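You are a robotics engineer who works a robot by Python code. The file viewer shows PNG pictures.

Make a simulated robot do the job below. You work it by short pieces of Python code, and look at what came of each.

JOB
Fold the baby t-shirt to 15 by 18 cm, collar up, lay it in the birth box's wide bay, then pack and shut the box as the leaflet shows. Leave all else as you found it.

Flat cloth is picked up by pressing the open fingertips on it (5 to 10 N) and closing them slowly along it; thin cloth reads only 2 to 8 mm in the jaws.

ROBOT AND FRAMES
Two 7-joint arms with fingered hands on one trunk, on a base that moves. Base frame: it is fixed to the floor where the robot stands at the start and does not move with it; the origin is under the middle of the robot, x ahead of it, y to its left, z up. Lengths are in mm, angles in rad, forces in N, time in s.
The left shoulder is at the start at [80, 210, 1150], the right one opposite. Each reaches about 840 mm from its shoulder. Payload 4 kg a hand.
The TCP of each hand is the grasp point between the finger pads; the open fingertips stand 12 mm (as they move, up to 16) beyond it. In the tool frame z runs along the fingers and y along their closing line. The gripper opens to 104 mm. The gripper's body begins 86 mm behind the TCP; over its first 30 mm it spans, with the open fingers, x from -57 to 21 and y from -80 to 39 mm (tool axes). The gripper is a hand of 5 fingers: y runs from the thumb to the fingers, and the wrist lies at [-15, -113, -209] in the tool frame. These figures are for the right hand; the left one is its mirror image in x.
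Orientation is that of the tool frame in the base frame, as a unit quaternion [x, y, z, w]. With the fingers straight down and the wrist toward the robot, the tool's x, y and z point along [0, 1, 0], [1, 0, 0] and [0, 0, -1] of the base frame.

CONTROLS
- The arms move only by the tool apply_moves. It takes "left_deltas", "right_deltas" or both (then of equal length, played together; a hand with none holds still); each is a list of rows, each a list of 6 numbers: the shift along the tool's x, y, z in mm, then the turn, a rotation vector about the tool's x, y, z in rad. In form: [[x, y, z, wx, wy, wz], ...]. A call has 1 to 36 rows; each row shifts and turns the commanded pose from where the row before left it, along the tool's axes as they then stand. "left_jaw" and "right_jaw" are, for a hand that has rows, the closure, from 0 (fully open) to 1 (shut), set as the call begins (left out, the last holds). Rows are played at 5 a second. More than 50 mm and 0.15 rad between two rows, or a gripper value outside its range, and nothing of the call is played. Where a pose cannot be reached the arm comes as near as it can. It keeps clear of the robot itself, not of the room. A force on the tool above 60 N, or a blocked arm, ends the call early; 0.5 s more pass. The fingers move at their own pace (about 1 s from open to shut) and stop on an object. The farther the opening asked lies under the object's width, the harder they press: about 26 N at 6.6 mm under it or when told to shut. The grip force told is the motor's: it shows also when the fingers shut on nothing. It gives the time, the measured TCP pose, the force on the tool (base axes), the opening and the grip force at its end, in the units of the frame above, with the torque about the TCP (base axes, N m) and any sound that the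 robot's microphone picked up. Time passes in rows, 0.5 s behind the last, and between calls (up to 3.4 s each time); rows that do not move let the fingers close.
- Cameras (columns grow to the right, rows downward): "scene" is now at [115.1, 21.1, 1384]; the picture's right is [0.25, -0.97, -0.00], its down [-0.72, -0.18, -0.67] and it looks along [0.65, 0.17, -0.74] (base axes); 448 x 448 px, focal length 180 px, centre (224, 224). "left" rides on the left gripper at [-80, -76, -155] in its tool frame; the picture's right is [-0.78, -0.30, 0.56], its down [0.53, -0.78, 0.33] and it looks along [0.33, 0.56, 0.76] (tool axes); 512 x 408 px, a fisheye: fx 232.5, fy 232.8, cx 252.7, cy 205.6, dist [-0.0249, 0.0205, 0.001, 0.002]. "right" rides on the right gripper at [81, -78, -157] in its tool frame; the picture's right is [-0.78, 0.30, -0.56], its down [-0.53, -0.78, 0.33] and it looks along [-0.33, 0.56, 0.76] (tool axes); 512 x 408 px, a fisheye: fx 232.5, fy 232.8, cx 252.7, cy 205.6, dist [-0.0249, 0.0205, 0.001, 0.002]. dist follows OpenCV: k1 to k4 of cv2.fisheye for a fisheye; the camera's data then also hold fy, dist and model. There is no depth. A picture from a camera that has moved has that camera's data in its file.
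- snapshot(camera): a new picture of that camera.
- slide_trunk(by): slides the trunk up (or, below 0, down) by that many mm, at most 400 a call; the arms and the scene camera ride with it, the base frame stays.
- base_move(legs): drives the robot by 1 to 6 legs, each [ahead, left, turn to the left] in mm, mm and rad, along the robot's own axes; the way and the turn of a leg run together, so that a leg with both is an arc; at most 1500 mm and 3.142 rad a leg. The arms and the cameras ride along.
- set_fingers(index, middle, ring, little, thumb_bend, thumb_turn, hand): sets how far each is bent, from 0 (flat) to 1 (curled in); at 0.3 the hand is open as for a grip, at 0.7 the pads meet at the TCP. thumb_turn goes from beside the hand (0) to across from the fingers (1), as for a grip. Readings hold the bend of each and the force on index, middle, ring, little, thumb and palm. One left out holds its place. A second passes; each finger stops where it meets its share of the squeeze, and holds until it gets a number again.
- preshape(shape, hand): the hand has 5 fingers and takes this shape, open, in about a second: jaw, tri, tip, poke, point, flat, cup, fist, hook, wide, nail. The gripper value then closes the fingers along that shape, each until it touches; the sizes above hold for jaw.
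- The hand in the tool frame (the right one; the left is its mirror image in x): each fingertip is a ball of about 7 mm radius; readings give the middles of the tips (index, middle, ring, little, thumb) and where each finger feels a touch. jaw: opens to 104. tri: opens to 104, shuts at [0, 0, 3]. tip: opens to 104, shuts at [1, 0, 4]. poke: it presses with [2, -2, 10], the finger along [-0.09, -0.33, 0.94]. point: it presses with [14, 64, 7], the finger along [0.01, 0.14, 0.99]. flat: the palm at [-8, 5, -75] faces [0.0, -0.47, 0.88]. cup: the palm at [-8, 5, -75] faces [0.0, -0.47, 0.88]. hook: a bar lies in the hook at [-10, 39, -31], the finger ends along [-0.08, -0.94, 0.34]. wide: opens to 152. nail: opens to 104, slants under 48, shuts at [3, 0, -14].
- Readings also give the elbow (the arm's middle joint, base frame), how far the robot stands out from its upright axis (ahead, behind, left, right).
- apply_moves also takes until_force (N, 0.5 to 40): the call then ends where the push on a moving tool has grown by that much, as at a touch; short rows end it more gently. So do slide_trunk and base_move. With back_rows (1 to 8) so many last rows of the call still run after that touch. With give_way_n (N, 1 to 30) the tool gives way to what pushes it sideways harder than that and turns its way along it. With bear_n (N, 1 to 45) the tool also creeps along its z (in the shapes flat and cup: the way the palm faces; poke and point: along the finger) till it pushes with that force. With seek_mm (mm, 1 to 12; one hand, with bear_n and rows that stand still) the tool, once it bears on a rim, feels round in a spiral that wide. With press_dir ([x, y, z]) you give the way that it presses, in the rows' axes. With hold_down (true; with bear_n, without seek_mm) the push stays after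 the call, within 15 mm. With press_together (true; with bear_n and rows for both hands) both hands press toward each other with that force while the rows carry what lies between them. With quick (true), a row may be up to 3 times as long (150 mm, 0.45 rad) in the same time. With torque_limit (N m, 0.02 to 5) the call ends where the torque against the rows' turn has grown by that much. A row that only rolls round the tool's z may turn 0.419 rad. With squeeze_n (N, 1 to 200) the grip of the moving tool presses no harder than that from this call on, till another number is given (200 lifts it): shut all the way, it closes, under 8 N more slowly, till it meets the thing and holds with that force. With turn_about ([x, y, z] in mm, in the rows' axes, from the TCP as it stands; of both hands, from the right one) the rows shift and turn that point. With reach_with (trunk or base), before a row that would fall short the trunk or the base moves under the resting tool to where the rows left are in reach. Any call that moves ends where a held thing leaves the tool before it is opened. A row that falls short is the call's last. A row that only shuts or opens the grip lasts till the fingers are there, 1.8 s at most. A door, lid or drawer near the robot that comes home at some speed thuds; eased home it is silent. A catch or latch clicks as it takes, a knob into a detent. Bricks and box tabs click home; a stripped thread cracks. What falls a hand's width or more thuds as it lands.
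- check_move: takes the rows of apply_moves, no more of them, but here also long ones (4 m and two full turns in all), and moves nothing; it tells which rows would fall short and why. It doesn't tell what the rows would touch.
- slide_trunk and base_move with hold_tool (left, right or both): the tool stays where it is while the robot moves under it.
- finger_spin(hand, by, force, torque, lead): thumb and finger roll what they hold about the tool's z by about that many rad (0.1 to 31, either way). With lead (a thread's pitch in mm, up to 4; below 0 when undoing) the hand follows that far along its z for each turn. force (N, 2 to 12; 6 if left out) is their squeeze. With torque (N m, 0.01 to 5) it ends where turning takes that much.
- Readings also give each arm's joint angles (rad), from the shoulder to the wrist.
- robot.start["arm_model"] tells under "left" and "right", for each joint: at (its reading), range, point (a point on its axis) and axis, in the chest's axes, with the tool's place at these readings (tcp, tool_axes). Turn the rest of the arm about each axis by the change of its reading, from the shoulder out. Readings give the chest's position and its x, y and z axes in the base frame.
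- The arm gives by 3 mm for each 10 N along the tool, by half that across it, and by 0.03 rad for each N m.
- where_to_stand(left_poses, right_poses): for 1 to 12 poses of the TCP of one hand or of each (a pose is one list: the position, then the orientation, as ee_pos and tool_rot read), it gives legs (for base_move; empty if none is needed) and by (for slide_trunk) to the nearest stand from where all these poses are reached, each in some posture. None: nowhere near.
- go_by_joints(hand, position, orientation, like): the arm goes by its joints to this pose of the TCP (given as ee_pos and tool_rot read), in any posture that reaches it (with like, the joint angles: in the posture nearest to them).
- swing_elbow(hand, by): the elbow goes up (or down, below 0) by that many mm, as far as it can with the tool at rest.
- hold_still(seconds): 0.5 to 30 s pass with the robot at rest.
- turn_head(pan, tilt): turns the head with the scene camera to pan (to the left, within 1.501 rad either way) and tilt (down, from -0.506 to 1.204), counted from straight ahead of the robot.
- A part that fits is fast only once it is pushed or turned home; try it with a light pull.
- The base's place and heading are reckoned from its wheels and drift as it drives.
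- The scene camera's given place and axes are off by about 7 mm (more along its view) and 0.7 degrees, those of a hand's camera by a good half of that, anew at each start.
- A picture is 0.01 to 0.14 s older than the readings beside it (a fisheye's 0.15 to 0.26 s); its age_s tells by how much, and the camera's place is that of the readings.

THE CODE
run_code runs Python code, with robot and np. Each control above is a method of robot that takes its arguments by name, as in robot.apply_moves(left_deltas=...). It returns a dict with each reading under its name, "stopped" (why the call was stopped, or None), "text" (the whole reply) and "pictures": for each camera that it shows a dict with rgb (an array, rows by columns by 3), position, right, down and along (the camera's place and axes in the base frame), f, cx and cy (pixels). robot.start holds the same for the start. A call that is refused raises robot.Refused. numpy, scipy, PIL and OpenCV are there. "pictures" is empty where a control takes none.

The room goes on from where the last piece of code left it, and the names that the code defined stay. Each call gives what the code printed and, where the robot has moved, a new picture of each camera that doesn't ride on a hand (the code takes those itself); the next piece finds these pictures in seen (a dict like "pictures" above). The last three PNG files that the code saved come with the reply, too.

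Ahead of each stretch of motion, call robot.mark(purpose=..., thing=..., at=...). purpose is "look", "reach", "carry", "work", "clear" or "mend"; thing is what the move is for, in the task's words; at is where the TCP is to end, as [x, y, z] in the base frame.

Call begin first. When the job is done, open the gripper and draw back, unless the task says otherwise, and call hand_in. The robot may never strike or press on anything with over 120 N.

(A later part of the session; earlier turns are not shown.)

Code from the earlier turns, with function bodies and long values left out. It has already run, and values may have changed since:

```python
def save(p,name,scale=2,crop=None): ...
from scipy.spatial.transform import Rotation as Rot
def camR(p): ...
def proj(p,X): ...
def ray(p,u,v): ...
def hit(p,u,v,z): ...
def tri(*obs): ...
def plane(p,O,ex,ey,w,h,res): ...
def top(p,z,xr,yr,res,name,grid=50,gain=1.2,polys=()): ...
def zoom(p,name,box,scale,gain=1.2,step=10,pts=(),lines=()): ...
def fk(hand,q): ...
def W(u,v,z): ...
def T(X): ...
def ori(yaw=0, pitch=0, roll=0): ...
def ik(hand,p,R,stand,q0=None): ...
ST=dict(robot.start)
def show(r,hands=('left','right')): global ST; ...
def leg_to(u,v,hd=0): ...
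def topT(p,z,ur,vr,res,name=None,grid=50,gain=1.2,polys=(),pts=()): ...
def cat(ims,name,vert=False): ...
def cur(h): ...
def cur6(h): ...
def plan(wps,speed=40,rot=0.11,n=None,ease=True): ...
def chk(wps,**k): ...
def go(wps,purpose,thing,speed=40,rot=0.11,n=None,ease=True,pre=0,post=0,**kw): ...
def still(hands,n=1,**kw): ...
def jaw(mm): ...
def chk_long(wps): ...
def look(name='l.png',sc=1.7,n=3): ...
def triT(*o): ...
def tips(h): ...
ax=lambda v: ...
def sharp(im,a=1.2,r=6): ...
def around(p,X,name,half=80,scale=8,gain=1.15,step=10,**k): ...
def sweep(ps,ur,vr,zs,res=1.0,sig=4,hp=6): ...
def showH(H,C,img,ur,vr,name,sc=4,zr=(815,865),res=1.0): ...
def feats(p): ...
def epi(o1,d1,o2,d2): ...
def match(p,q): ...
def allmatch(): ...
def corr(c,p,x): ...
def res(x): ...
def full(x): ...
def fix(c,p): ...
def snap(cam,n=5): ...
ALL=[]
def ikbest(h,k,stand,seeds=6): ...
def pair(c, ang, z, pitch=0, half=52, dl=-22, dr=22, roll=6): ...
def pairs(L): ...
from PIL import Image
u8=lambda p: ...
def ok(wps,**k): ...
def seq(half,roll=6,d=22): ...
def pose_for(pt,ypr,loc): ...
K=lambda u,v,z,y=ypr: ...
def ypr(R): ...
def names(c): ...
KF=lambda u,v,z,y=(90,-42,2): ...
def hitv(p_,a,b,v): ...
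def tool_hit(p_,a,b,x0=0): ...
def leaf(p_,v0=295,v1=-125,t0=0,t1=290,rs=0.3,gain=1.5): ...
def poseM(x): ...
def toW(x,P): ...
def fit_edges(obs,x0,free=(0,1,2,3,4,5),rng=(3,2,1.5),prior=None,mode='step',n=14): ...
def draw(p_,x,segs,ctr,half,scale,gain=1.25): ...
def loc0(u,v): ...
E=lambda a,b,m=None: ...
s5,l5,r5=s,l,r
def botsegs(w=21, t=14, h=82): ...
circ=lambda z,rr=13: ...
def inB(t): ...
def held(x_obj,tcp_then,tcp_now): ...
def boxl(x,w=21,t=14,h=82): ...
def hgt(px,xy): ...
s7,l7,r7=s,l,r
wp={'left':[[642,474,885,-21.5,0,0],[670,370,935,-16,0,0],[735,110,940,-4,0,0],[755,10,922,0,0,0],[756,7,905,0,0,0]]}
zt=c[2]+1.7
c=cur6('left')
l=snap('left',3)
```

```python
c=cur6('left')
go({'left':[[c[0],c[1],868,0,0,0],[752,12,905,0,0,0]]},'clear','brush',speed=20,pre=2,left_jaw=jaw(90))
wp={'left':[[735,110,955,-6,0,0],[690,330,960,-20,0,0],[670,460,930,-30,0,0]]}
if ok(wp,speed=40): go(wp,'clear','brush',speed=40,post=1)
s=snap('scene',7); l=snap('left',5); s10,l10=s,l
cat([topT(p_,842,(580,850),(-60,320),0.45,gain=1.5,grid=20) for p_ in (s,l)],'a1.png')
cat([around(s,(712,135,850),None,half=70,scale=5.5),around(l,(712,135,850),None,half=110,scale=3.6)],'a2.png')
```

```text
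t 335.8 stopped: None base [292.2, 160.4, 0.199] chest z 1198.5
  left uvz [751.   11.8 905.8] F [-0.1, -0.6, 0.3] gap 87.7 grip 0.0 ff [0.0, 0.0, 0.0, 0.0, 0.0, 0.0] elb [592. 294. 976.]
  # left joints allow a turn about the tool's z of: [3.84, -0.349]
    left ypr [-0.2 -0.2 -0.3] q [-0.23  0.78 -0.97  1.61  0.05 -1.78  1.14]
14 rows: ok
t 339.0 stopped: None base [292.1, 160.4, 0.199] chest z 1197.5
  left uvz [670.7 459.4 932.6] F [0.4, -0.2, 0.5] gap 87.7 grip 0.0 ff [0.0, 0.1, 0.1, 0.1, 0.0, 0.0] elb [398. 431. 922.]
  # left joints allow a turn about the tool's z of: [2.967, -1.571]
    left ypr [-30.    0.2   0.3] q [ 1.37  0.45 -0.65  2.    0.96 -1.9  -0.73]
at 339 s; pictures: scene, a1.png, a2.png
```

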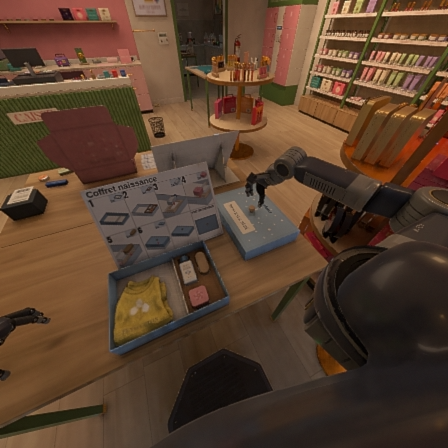

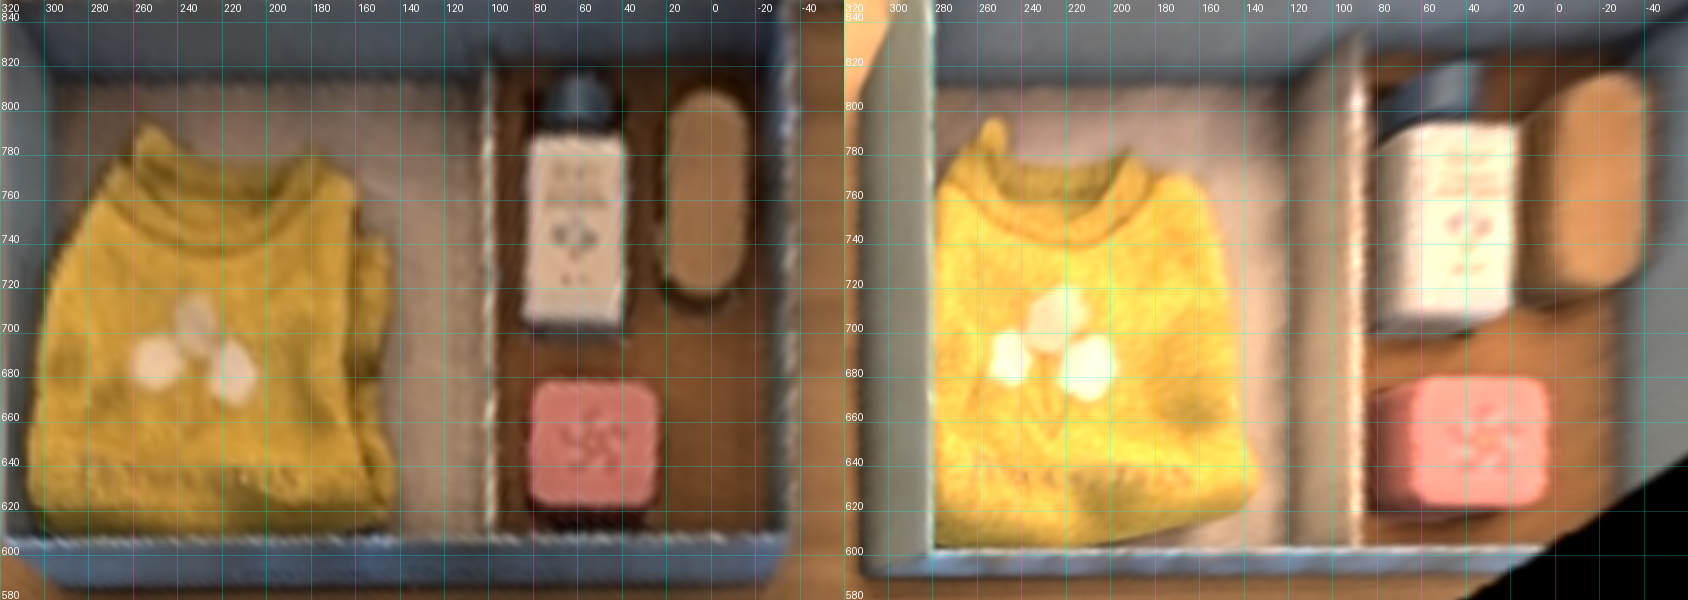

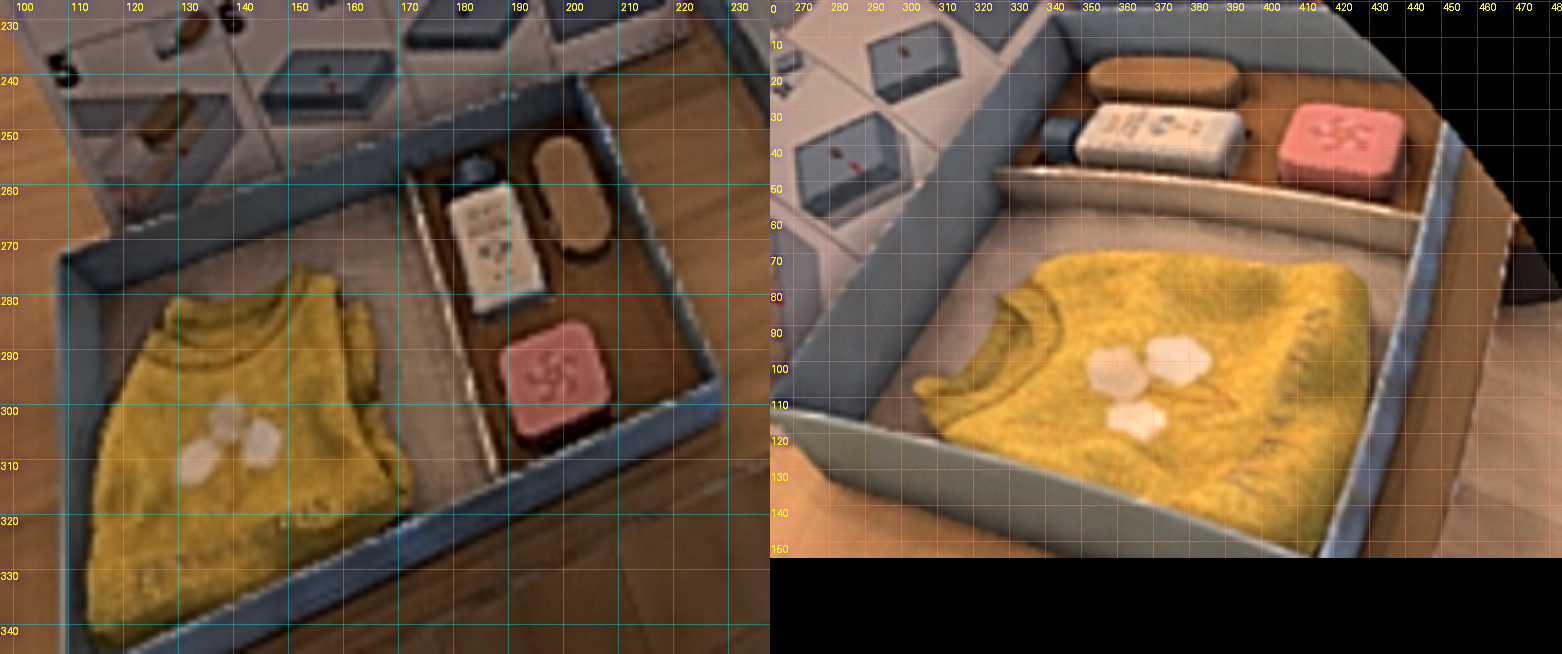

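```python
r=snap('right',5); r10=r
kn=(886,-272,895)
cat([around(r,kn,None,half=40,scale=6,step=10),around(fix('left',ALL[67][1]),kn,None,half=20,scale=12,step=5),around(s7,kn,None,half=12,scale=18,step=5)],'a1.png')
def rect(a,b,z=0): return [((-a,-b+8,z),(-a,b-8,z)),((a,-b+8,z),(a,b-8,z)),((-a+8,-b,z),(a-8,-b,z)),((-a+8,b,z),(a-8,b,z))]
# box rim from scene + left
for p_,nm in ((s10,'s'),(l10,'l')):
    segs=[(*sg,'ridge') for sg in rect(115.3,165.3)]
    if nm=='l': segs=[((-115.3,-100,0),(-115.3,155,0),'ridge'),segs[3],((115.3,-120,0),(115.3,155,0),'ridge')]
    xx=fit_edges([(p_,segs)],(711,137.5,879,0,0,0),free=(0,1,3),rng=(2,1.5)); print(nm,xx)
topT(s10,879,(570,860),(-60,330),0.4,'a2.png',gain=1.5,grid=10)
cat([topT(r,z,(690,1090),(-420,-120),0.52,gain=1.3,grid=20) for z in (875,819)],'a3.png')
print(T(r['position']))
```

```text
s (array([710.92, 137.19, 879.  ,   0.48,   0.  ,   0.  ]), 0.32, 56)
l (array([711.03, 137.45, 879.  ,   0.24,   0.  ,   0.  ]), 0.12, 27)
[ 789.58  -186.282 1120.823]
at 339 s; pictures: a1.png, a2.png, a3.png
```

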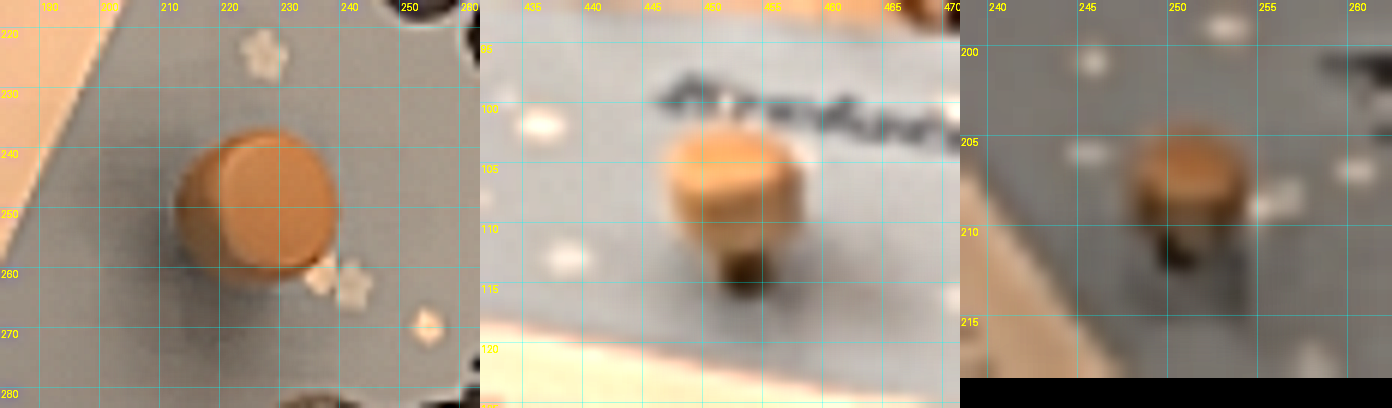

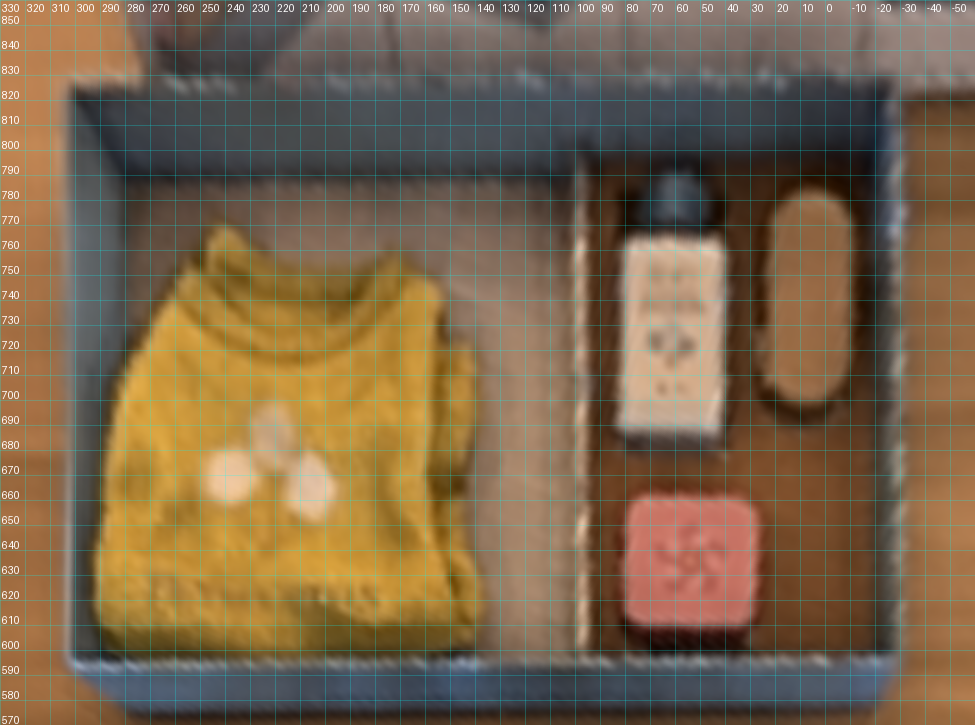

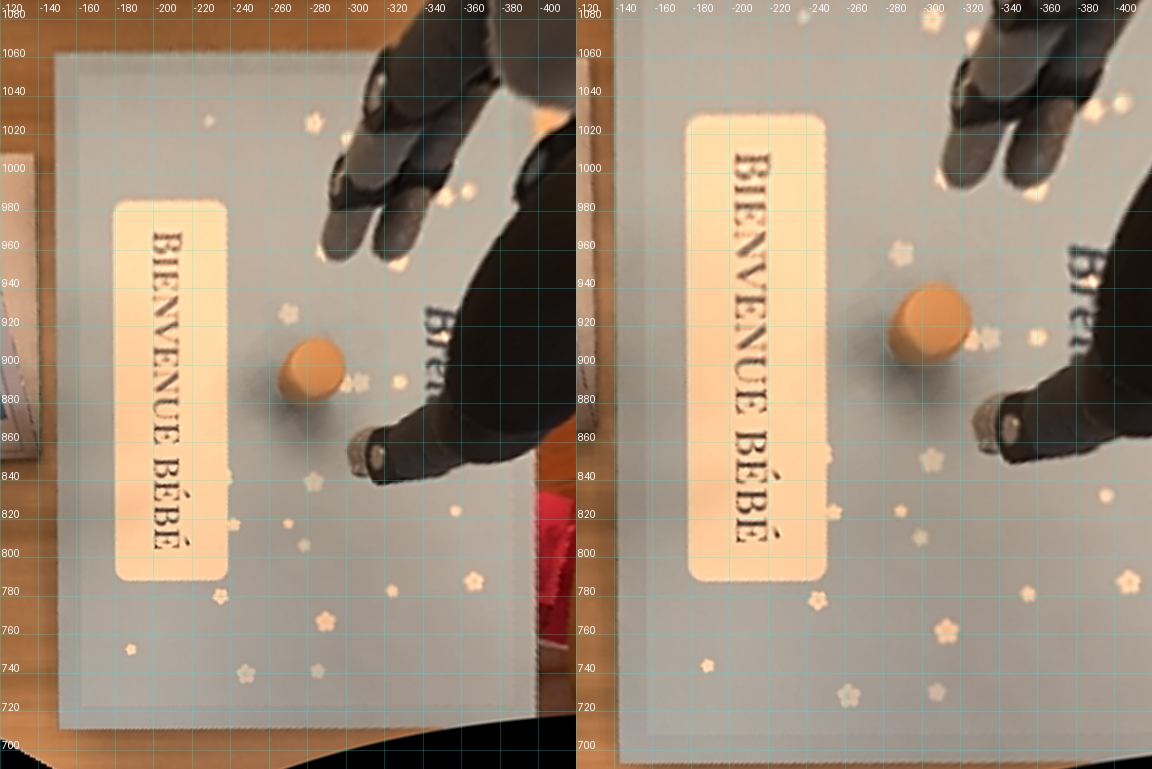

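```python
lp=fix('left',ALL[67][1])
print('knob top',triT((r,229.5,249),(s7,251.2,206.3)),triT((r,229.5,249),(s7,251.2,206.3),(lp,452,104.7)))
print('flower',triT((r,227.5,224.3),(s7,245.5,205.8)))
print('neck foot',T(hit(lp,453.6,115,880)).round(1),T(hit(s7,250.4,211.7,880)).round(1))
for z in (878,880,882):
    segs=[((-172,-110,0),(-172,110,0)),((172,-35,0),(172,110,0)),((-160,122,0),(160,122,0)),((-160,-122,0),(-40,-122,0))]
    segs[0]=((-172,-40,0),(-172,110,0))
    print(z,fit_edges([(r,segs)],(886,-272,z,0.3,0,0),free=(0,1,3),rng=(3,2)))
xl_=fit_edges([(r,segs)],(886,-272,880,0.3,0,0),free=(0,1,2,3),rng=(3,2)); print(xl_)
print('near edge bottom/top in r7', [T(hit(r7,*proj(r7,W(714,-200,879)),879)).round(1)])
cat([around(r7,(714,-200,850),None,half=70,scale=5,step=0,lines=[[W(714,-150,819),W(714,-394,819),W(714,-394,880),W(714,-150,880),W(714,-150,819)]]),around(r5,(714,-150,850),None,half=60,scale=5,step=0,lines=[[W(900,-150,819),W(714,-150,819),W(714,-150,880),W(900,-150,880)]])],'a1.png')
```

```text
knob top (array([ 881.1, -267.4,  916.4]), [0.6, 0.1]) (array([ 885.5, -270.5,  909.6]), [1.4, 0.3, 0.3])
flower (array([ 921. , -264.9,  887.1]), [0.6, 0.2])
neck foot [ 886.2 -274.2  880. ] [ 885.7 -269.7  880. ]
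878 (array([ 884.92, -272.07,  878.  ,    0.6 ,    0.  ,    0.  ]), 0.69, 56)
880 (array([ 885.22, -271.94,  880.  ,    0.37,    0.  ,    0.  ]), 0.19, 56)
882 (array([ 885.37, -271.73,  882.  ,    0.12,    0.  ,    0.  ]), 0.59, 56)
(array([ 885.22, -271.89,  880.51,    0.3 ,    0.  ,    0.  ]), 0.11, 56)
near edge bottom/top in r7 [array([ 714., -200.,  879.])]
at 339 s; pictures: a1.png
```

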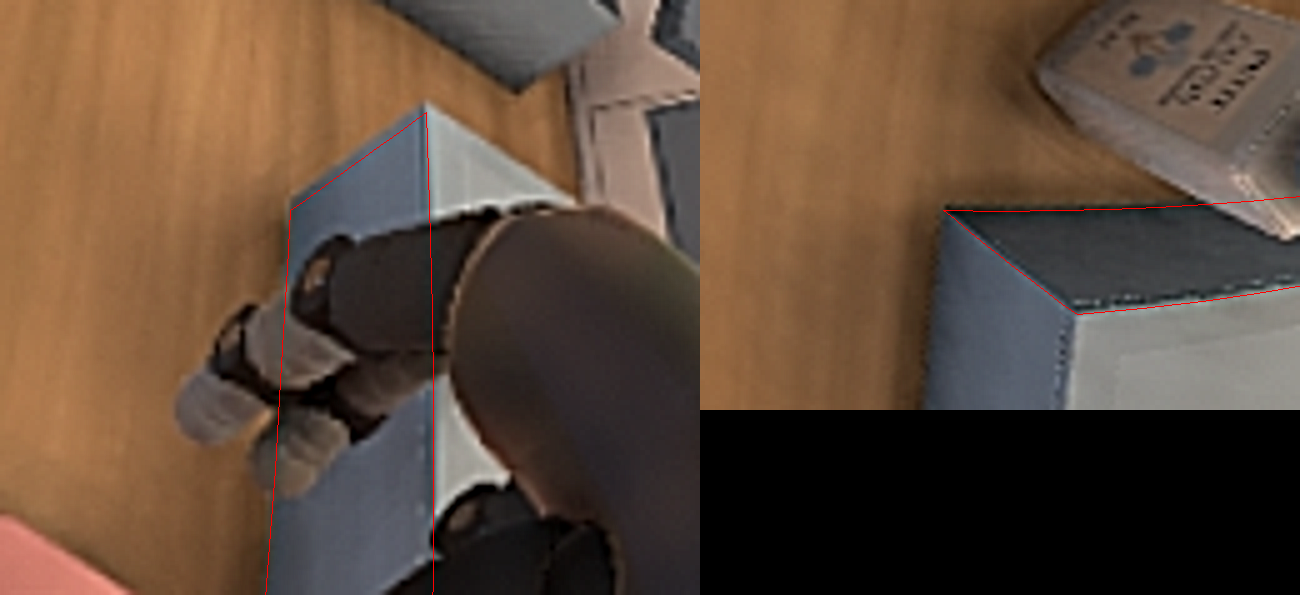

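```python
go({'right':[[885,-271,935,0,0,0],[885.5,-271.5,904,0,0,0]]},'reach','lid',speed=16,right_jaw=jaw(48))
print(tips('right'))
r=snap('right',3)
around(r,(885,-272,900),'a1.png',half=70,scale=5,step=0,lines=[toW((885.3,-271.5,0,0,0,0),circ(908,13.3))],pts=[W(*t) for t in tips('right')])
```

```text
t 340.6 stopped: None base [292.2, 160.4, 0.199] chest z 1197.8
  right uvz [ 886.  -272.6  902.8] F [-0.2, -0.6, -0.2] gap 47.4 grip 0.2 ff [0.0, 0.1, 0.0, 0.0, 0.1, 0.0] elb [ 488. -384. 1143.]
  # right joints allow a turn about the tool's z of: [2.618, -1.745]
    right ypr [-0.2  0.1  0.1] q [ 1.23  1.39 -1.67  1.45  1.18 -0.83  0.37]
[[ 916.603 -264.325  898.958]
 [ 916.739 -281.726  899.036]
 [ 878.692 -297.362  957.957]
 [ 877.94  -308.668  964.742]
 [ 854.372 -272.199  900.152]]
at 341 s; pictures: scene, a1.png
```

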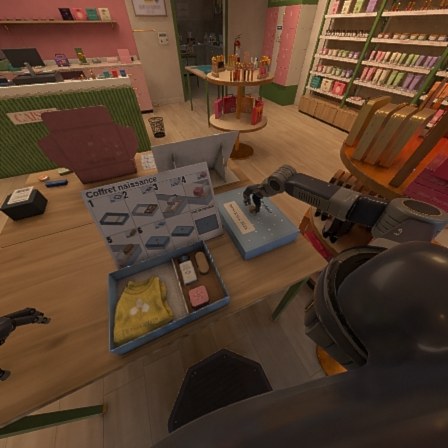

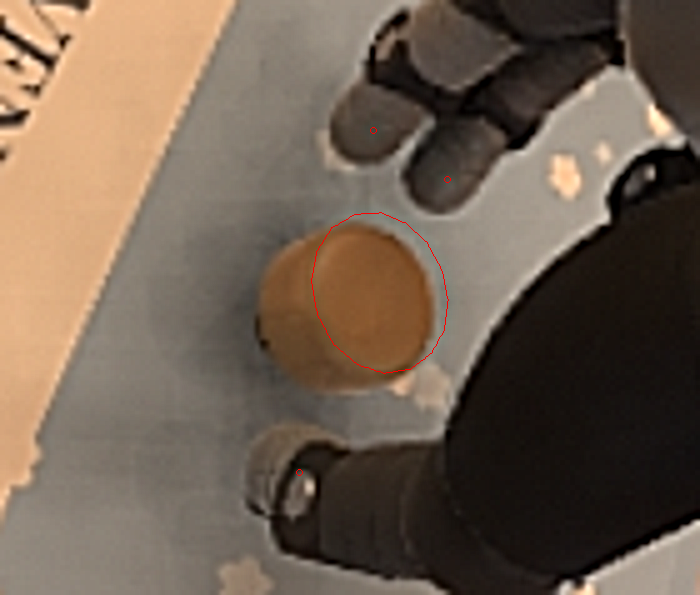

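```python
robot.mark(purpose='reach',thing='lid',at=W(886,-272,903).round(1).tolist())
still(('right',),2,right_jaw=1.0,squeeze_n=20); GL=cur6('right'); print(ST['right_fingertips'])
go({'right':[[884,-274,928,0,0,0]]},'carry','lid',speed=10,post=2)
print(ST['right_fingertips'],ST['right_mean force'],ST['right_moment'])
r=snap('right',5); s=snap('scene',3); c=cur6('right')
xp=held((885.3,-272,880.3,0.3,0,0),GL,c); print('predicted',xp.round(1))
segs=[((-172,20,0),(-172,110,0)),((172,30,0),(172,110,0)),((-160,122,0),(160,122,0)),((-160,-122,0),(-70,-122,0))]
xf=fit_edges([(r,segs)],xp,rng=(4,3,2),prior=[.1,.1,.3,0,.1,.1]); print('fit',xf)
Image.fromarray(u8(r)).resize((1024,816)).save('a2.png')
draw(r,xf[0],segs,(885,-272,900),240,2.2).save('a1.png')
```

```text
t 342.7 stopped: None base [292.1, 160.4, 0.199] chest z 1197.8
  right uvz [ 885.6 -272.5  903. ] F [-1.0, 0.5, 0.3] gap 18.3 grip 15.1 ff [6.3, 5.3, 0.0, 0.0, 13.1, 0.1] elb [ 488. -384. 1143.]
  # right joints allow a turn about the tool's z of: [2.618, -1.745]
[[8.5, 14.0, 4.4], [-8.3, 14.0, 2.8], [-24.6, -6.8, -60.9], [-36.7, -6.9, -67.1], [0.0, -20.0, 3.2]]
t 344.3 stopped: None base [292.2, 160.4, 0.199] chest z 1197.8
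  right uvz [ 884.3 -273.4  928.5] F [0.7, 0.3, -2.7] gap 15.9 grip 20.0 ff [9.8, 8.3, 0.0, 0.1, 17.9, 0.1] elb [ 486. -390. 1157.]
  # right joints allow a turn about the tool's z of: [2.618, -1.745]
    right ypr [0.3 0.  0.2] q [ 1.23  1.43 -1.63  1.47  1.23 -0.88  0.35]
[[9.5, 12.9, 3.8], [-9.5, 14.2, 4.0], [-24.2, -4.0, -65.8], [-36.9, -5.0, -70.3], [0.0, -20.0, 3.2]] [-0.17, 0.18, -2.68] [-0.02, 0.02, 0.01]
predicted [ 884.  -272.9  905.8    0.8    0.1    0.1]
fit (array([ 884.02, -273.24,  904.99,    1.93,    0.51,    0.09]), 0.1, 44)
at 344 s; pictures: scene, a2.png, a1.png
```

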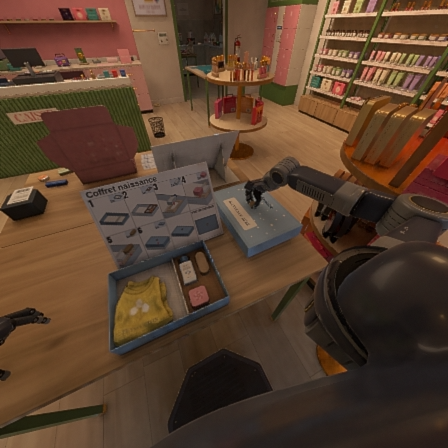

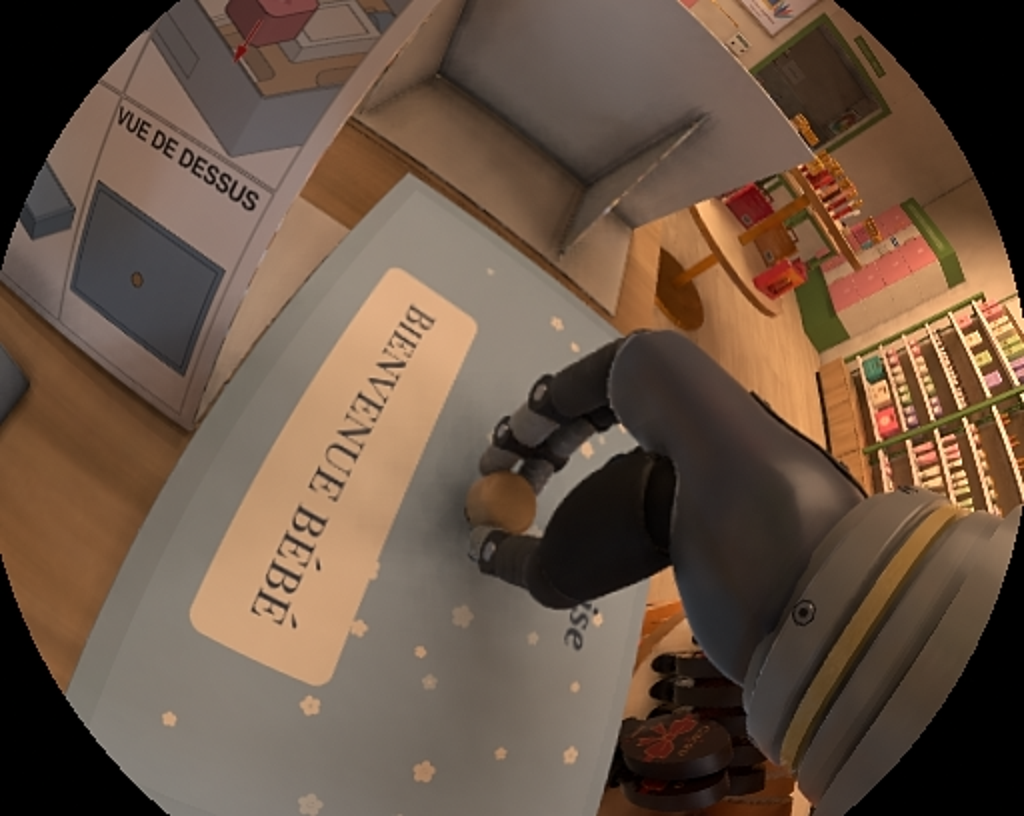

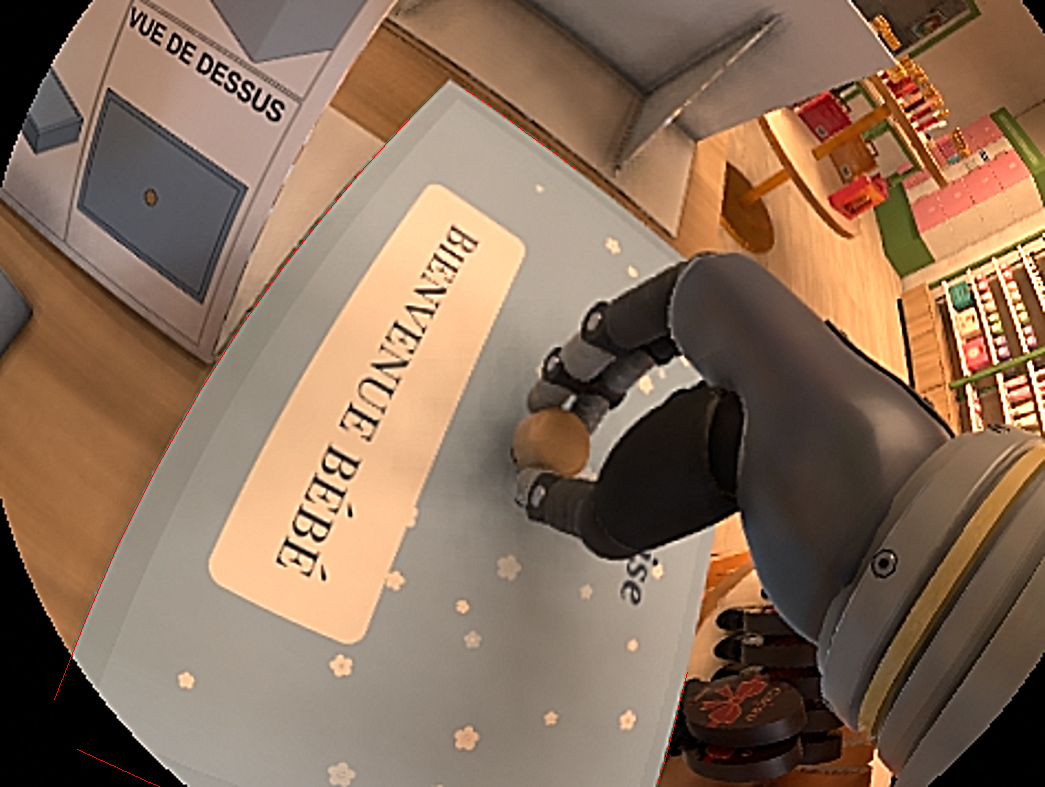

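```python
wp={'right':[[845,-282,965,0,0,0],[770,-280,985,4,0,0],[712,-225,988,30,0,0],[695,-90,988,66,0,0],[702,60,988,85,0,0],[711,136,978,88.7,0,0]]}
rows,poses=plan(wp,speed=32,rot=.085); mind=1e9
for k in poses['right']:
    R_=Rot.from_euler('z',k[3]+1.6,degrees=True).as_matrix()[:2,:2]; cs=np.array([[172,122],[172,-122],[-172,-122],[-172,122],[172,122]])@R_.T+k[:2]
    P=np.concatenate([np.linspace(cs[i],cs[i+1],40) for i in range(4)]); zb=k[2]-84; ul=862+max(0,zb-822)*.496
    d=np.hypot(np.maximum(ul-P[:,0],0),np.maximum(-120-P[:,1],0)).min(); db=np.hypot(np.maximum(np.abs(P[:,0]-711)-117,0),np.maximum(np.abs(P[:,1]-137)-167,0)).min()
    print(np.round(k[:4]),'leaflet',round(d),'box',round(db),'bottom',round(zb),'near u',round(P[:,0].min()),'right v',round(P[:,1].min())); mind=min(mind,d)
if mind>20 and ok(wp,speed=32,rot=.085): go(wp,'carry','lid',speed=32,rot=.085,post=2)
```

```text
[ 875. -277.  940.    0.] leaflet 30 box 126 bottom 856 near u 700 right v -404
[ 852. -282.  961.    0.] leaflet 35 box 130 bottom 877 near u 677 right v -408
[ 823. -282.  973.    0.] leaflet 34 box 129 bottom 889 near u 647 right v -410
[ 789. -281.  982.    2.] leaflet 28 box 126 bottom 898 near u 609 right v -414
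[ 766. -280.  985.    5.] leaflet 20 box 120 bottom 901 near u 582 right v -419
[ 751. -275.  986.    8.] leaflet 6 box 106 bottom 902 near u 561 right v -424
[ 738. -266.  987.   13.] leaflet 23 box 85 bottom 903 near u 541 right v -426
[ 727. -254.  988.   18.] leaflet 38 box 56 bottom 904 near u 524 right v -427
[ 719. -241.  988.   24.] leaflet 46 box 28 bottom 904 near u 511 right v -425
[ 713. -228.  988.   29.] leaflet 46 box 6 bottom 904 near u 503 right v -420
[ 709. -215.  988.   34.] leaflet 41 box 0 bottom 904 near u 498 right v -414
[ 706. -201.  988.   38.] leaflet 31 box 0 bottom 904 near u 496 right v -405
[ 703. -185.  988.   43.] leaflet 16 box 0 bottom 904 near u 495 right v -393
[ 700. -168.  988.   48.] leaflet 0 box 0 bottom 904 near u 496 right v -378
[ 698. -150.  988.   53.] leaflet 6 box 0 bottom 904 near u 499 right v -360
[ 696. -130.  988.   58.] leaflet 14 box 0 bottom 904 near u 504 right v -340
[ 695. -109.  988.   62.] leaflet 22 box 0 bottom 904 near u 510 right v -317
[695. -86. 988.  67.] leaflet 31 box 0 bottom 904 near u 518 right v -291
[696. -59. 988.  71.] leaflet 40 box 0 bottom 904 near u 528 right v -259
[697. -27. 988.  76.] leaflet 49 box 0 bottom 904 near u 540 right v -221
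[699.   6. 988.  80.] leaflet 58 box 0 bottom 904 near u 553 right v -181
[701.  40. 988.  83.] leaflet 66 box 0 bottom 904 near u 564 right v -142
[703.  71. 988.  86.] leaflet 70 box 0 bottom 904 near u 573 right v -106
[706. 102. 984.  87.] leaflet 70 box 0 bottom 900 near u 582 right v -72
[709. 125. 980.  88.] leaflet 67 box 0 bottom 896 near u 587 right v -47
[711. 136. 978.  89.] leaflet 64 box 3 bottom 894 near u 588 right v -37
at 344 s; pictures: none, as the robot has not moved
```

```python
wp={'right':[[845,-284,965,0,0,0],[740,-285,985,0,0,0],[680,-245,988,20,0,0],[662,-120,988,60,0,0],[685,50,988,84,0,0],[711,136,978,88.7,0,0]]}
rows,poses=plan(wp,speed=32,rot=.085); mind=1e9; mu=1e9
for k in poses['right']:
    R_=Rot.from_euler('z',k[3]+1.6,degrees=True).as_matrix()[:2,:2]; cs=np.array([[172,122],[172,-122],[-172,-122],[-172,122],[172,122]])@R_.T+k[:2]
    P=np.concatenate([np.linspace(cs[i],cs[i+1],40) for i in range(4)]); zb=k[2]-84; ul=862+max(0,zb-822)*.496
    mind=min(mind,np.hypot(np.maximum(ul-P[:,0],0),np.maximum(-120-P[:,1],0)).min()); mu=min(mu,P[:,0].min())
print(mind,mu,len(poses['right']))
if mind>25 and ok(wp,speed=32,rot=.085):
    go(wp,'carry','lid',speed=32,rot=.085,post=2)
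    r=snap('right',5); s=snap('scene',5); l=snap('left',5); c=cur6('right')
    Image.fromarray(np.hstack([u8(l),u8(r)])).resize((1536,612),Image.LANCZOS).save('lr.png')
```

```text
29.772486302531036 457.37565427757295 28
28 rows: ok
t 350.7 stopped: None base [292.1, 160.4, 0.199] chest z 1195.6
  right uvz [710.4 139.1 977. ] F [-0.7, -0.1, -1.9] gap 15.9 grip 19.2 ff [9.7, 9.3, 0.0, 0.0, 17.5, 0.1] elb [ 644. -259. 1113.]
  # right joints allow a turn about the tool's z of: [3.142, -2.793]
    right ypr [88.6 -0.  -0.2] q [ 0.52  1.31 -1.39  1.79  1.54 -1.18 -0.32]
at 351 s; pictures: scene, lr.png
```

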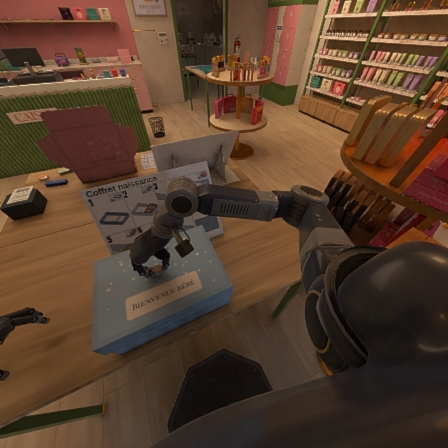

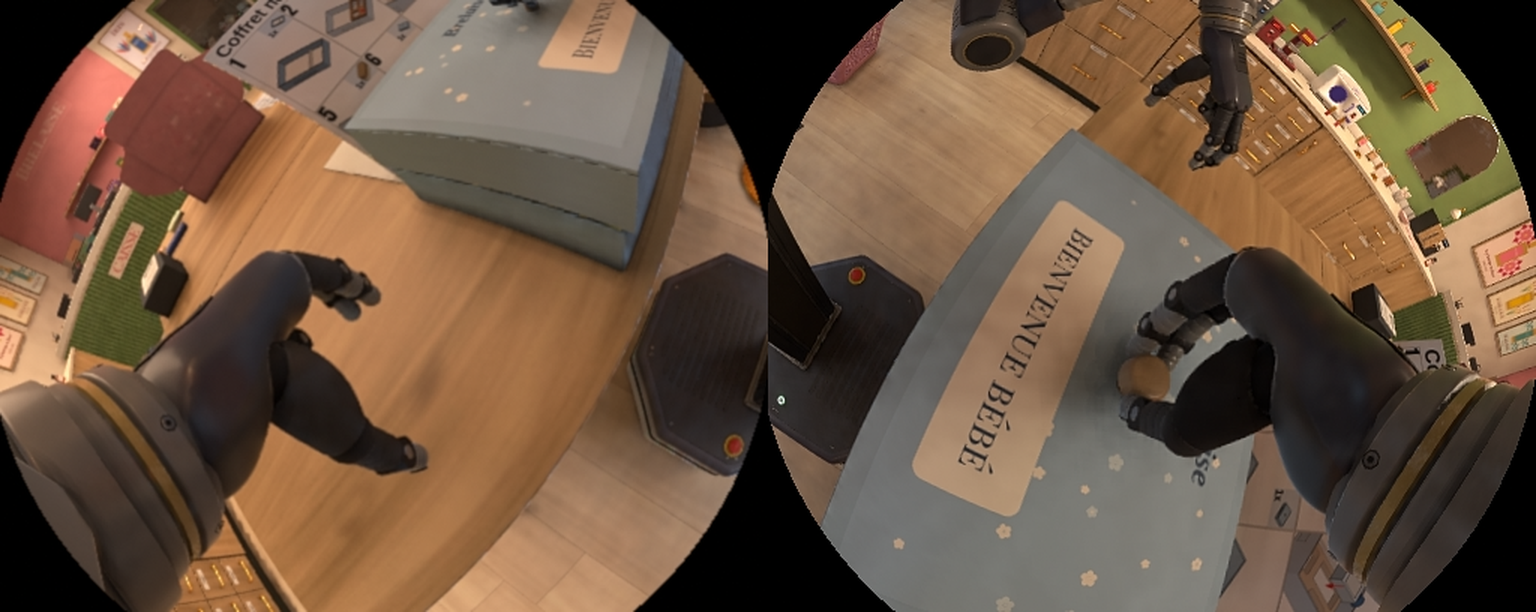

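```python
a_,b_,h_=122,172,61
x0=(710.5,138,953.5,0.3,0,0)
segS=[((-a_,-160,0),(-a_,160,0)),((-110,b_,0),(110,b_,0)),((-110,-b_,0),(110,-b_,0)),((a_,90,0),(a_,160,0)),((a_,-160,0),(a_,-120,0))]
segL=[((-110,b_,0),(110,b_,0)),((-110,b_,-h_),(110,b_,-h_)),((a_,20,0),(a_,160,0)),((-a_,30,0),(-a_,160,0)),((a_,b_,-8),(a_,b_,-h_+8)),((-a_,b_,-8),(-a_,b_,-h_+8))]
segR=[((-a_,-100,0),(-a_,160,0)),((-110,b_,0),(20,b_,0)),((a_,-160,0),(a_,-70,0))]
fS=fit_edges([(s,segS)],x0,rng=(2.5,1.5,1.2),prior=[0,0,.2,0,.2,.2]); fL=fit_edges([(l,segL)],x0,rng=(3,2,1.5),prior=[0,0,.1,0,.1,.1]); fR=fit_edges([(r,segR)],x0,rng=(4,3,2),prior=[.05,.05,.3,0,.1,.1])
fSL=fit_edges([(s,segS),(l,segL)],x0,rng=(2.5,1.5,1.2))
print('s',fS,'\nl',fL,'\nr',fR,'\ns+l',fSL)
bx=(711,137.3,879,0.35,0,0); boxs=[((-116.5,-166.5,-60),(-116.5,166.5,-60)),((-116.5,166.5,-60),(116.5,166.5,-60)),((-116.5,166.5,-60),(-116.5,166.5,0)),((116.5,166.5,-60),(116.5,166.5,0)),((-116.5,-166.5,-60),(-116.5,-166.5,0))]
ims=[]
for p_,sg,hf,sc,ct in ((s,segS,85,4.6,(700,137,900)),(l,segL,130,3.1,(690,280,890))):
    ims.append(around(p_,ct,None,half=hf,scale=sc,gain=1.4,step=0,lines=[toW(fSL[0],list(q)) for q in sg]+[toW(bx,list(q)) for q in boxs]))
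cat(ims,'a1.png')
```

```text
s (array([710.17, 136.59, 953.87,   0.84,  -0.15,  -0.76]), 0.1, 76) 
l (array([711.8 , 137.63, 952.81,   1.43,  -0.53,  -0.53]), 0.17, 81) 
r (array([710.28, 135.05, 952.94,   0.98,   0.03,   0.29]), 0.11, 44) 
s+l (array([711.07, 137.32, 952.85,   1.16,  -0.44,  -0.54]), 0.21, 144)
at 351 s; pictures: a1.png
```

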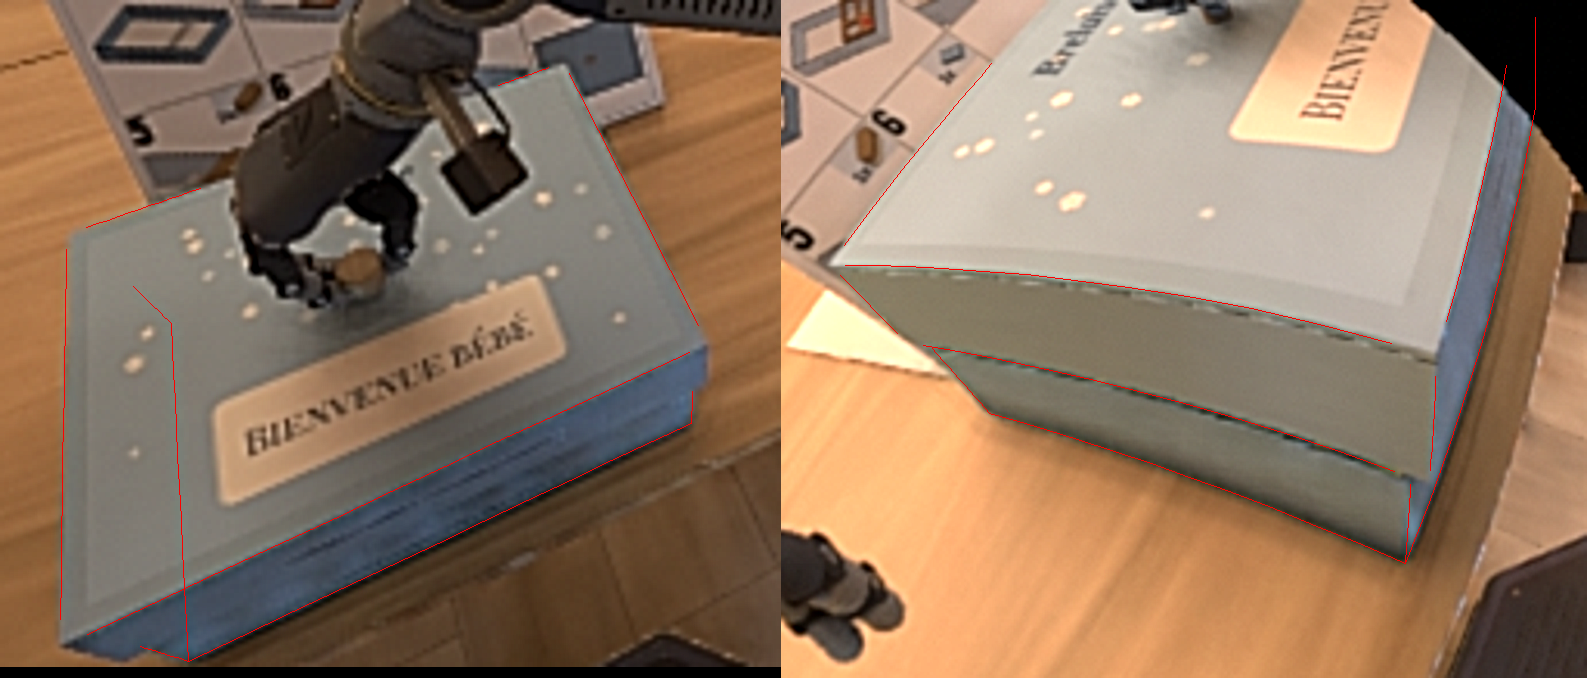

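```python
c=cur6('right'); o=[c[3]-0.75,c[4],c[5]]
go({'right':[[c[0],c[1]+0.3,c[2]-8,*o],[c[0],c[1]+0.3,c[2]-30,*o],[c[0],c[1]+0.3,899,*o]]},'carry','lid',speed=7,until_force=5)
print(ST['right_moment'])
r=snap('right',3); s=snap('scene',5); l=snap('left',5); c=cur6('right')
x0=(711,137.3,c[2]-24,0.35,0,0)
fSL=fit_edges([(s,segS),(l,segL)],x0,rng=(2.5,1.5,1.2)); print(fSL)
cat([around(p_,ct,None,half=hf,scale=sc,gain=1.4,step=0) for p_,hf,sc,ct in ((s,85,4.6,(700,137,860)),(l,130,3.1,(690,280,850)))],'a1.png')
```

```text
t 354.4 stopped: stopped in row 13 (right hand): the force on the tool changed by as much as was asked; the commanded pose now lies on the row's line, as far along as the tool got base [292.1, 160.4, 0.199] chest z 1195.5
  right uvz [711.3 136.2 907.1] F [0.9, -1.5, -2.2] gap 16.0 grip 19.7 ff [9.8, 9.3, 0.1, 0.1, 18.6, 0.0] elb [ 625. -259. 1079.]
  # right joints allow a turn about the tool's z of: [2.967, -2.793]
  # stopped in row 13 (right hand): the force on the tool changed by as much as was asked; the commanded pose now lies on the row's line, as far along as the tool got
    right ypr [88.  -0.  -0.2] q [ 0.56  1.16 -1.53  1.75  1.41 -1.08 -0.4 ]
[-0.02, 0.0, 0.0]
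(array([713.49, 135.68, 883.1 ,   0.48,  -0.71,   0.01]), 0.17, 141)
at 354 s; pictures: scene, a1.png
```

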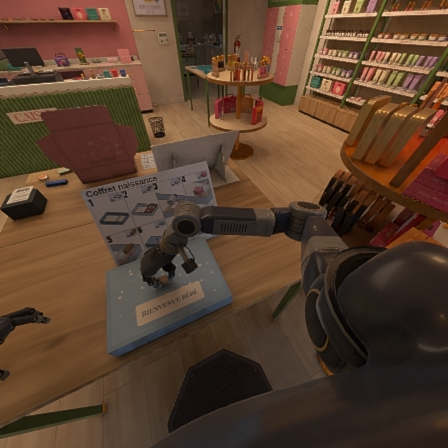

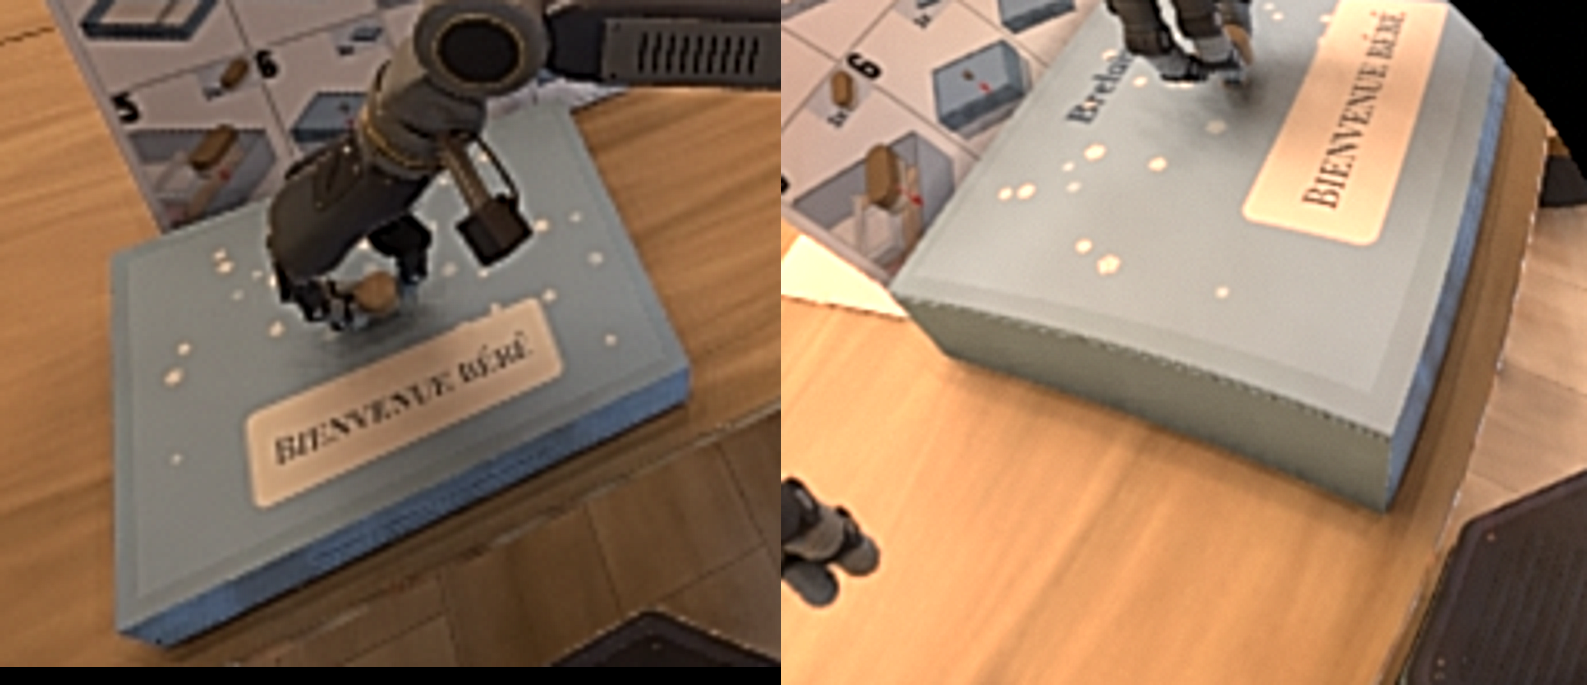

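```python
robot.mark(purpose='work',thing='lid',at=W(711,136,905).round(1).tolist())
still(('right',),3,bear_n=4); print(ST['right_mean force'])
c=cur6('right')
if c[2]<908:
    go({'right':[[c[0],c[1],925,*c[3:]],[695,110,965,80,0,0],[650,-40,1000,55,0,0],[620,-170,1005,35,0,0]]},'clear','lid',speed=32,pre=2,right_jaw=jaw(75))
r=snap('right',5); s=snap('scene',7); l=snap('left',5)
fSL=fit_edges([(s,segS[:3]+[((a_,-160,0),(a_,160,0))]),(l,segL)],(712,136.5,882,0.4,0,0),rng=(2.5,1.5,1.2)); print(fSL)
cat([around(p_,ct,None,half=hf,scale=sc,gain=1.4,step=0) for p_,hf,sc,ct in ((s,85,4.6,(700,137,860)),(l,130,3.1,(690,280,850)))],'a1.png')
Image.fromarray(u8(r)).resize((1024,816)).save('a2.png')
```

```text
t 355.2 stopped: None base [292.2, 160.4, 0.199] chest z 1195.6
  right uvz [711.3 136.8 907. ] F [0.1, -2.6, 0.3] gap 16.0 grip 19.8 ff [9.7, 9.3, 0.0, 0.1, 19.6, 0.0] elb [ 625. -259. 1079.]
  # right joints allow a turn about the tool's z of: [2.967, -2.793]
[-0.09, -2.0, 0.85]
t 360.6 stopped: None base [292.2, 160.4, 0.199] chest z 1195.3
  right uvz [ 620.8 -170.5 1004.2] F [1.2, 0.6, 0.1] gap 76.4 grip 0.0 ff [0.1, 0.1, 0.0, 0.1, 0.0, 0.0] elb [ 316. -338. 1027.]
  # right joints allow a turn about the tool's z of: [0.349, -2.793]
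    right ypr [34.8 -0.  -0.3] q [ 1.86  1.01 -1.18  2.33  1.54 -1.59 -0.24]
(array([713.04, 136.4 , 883.71,   0.49,  -0.68,  -0.09]), 0.2, 129)
at 361 s; pictures: scene, a1.png, a2.png
```

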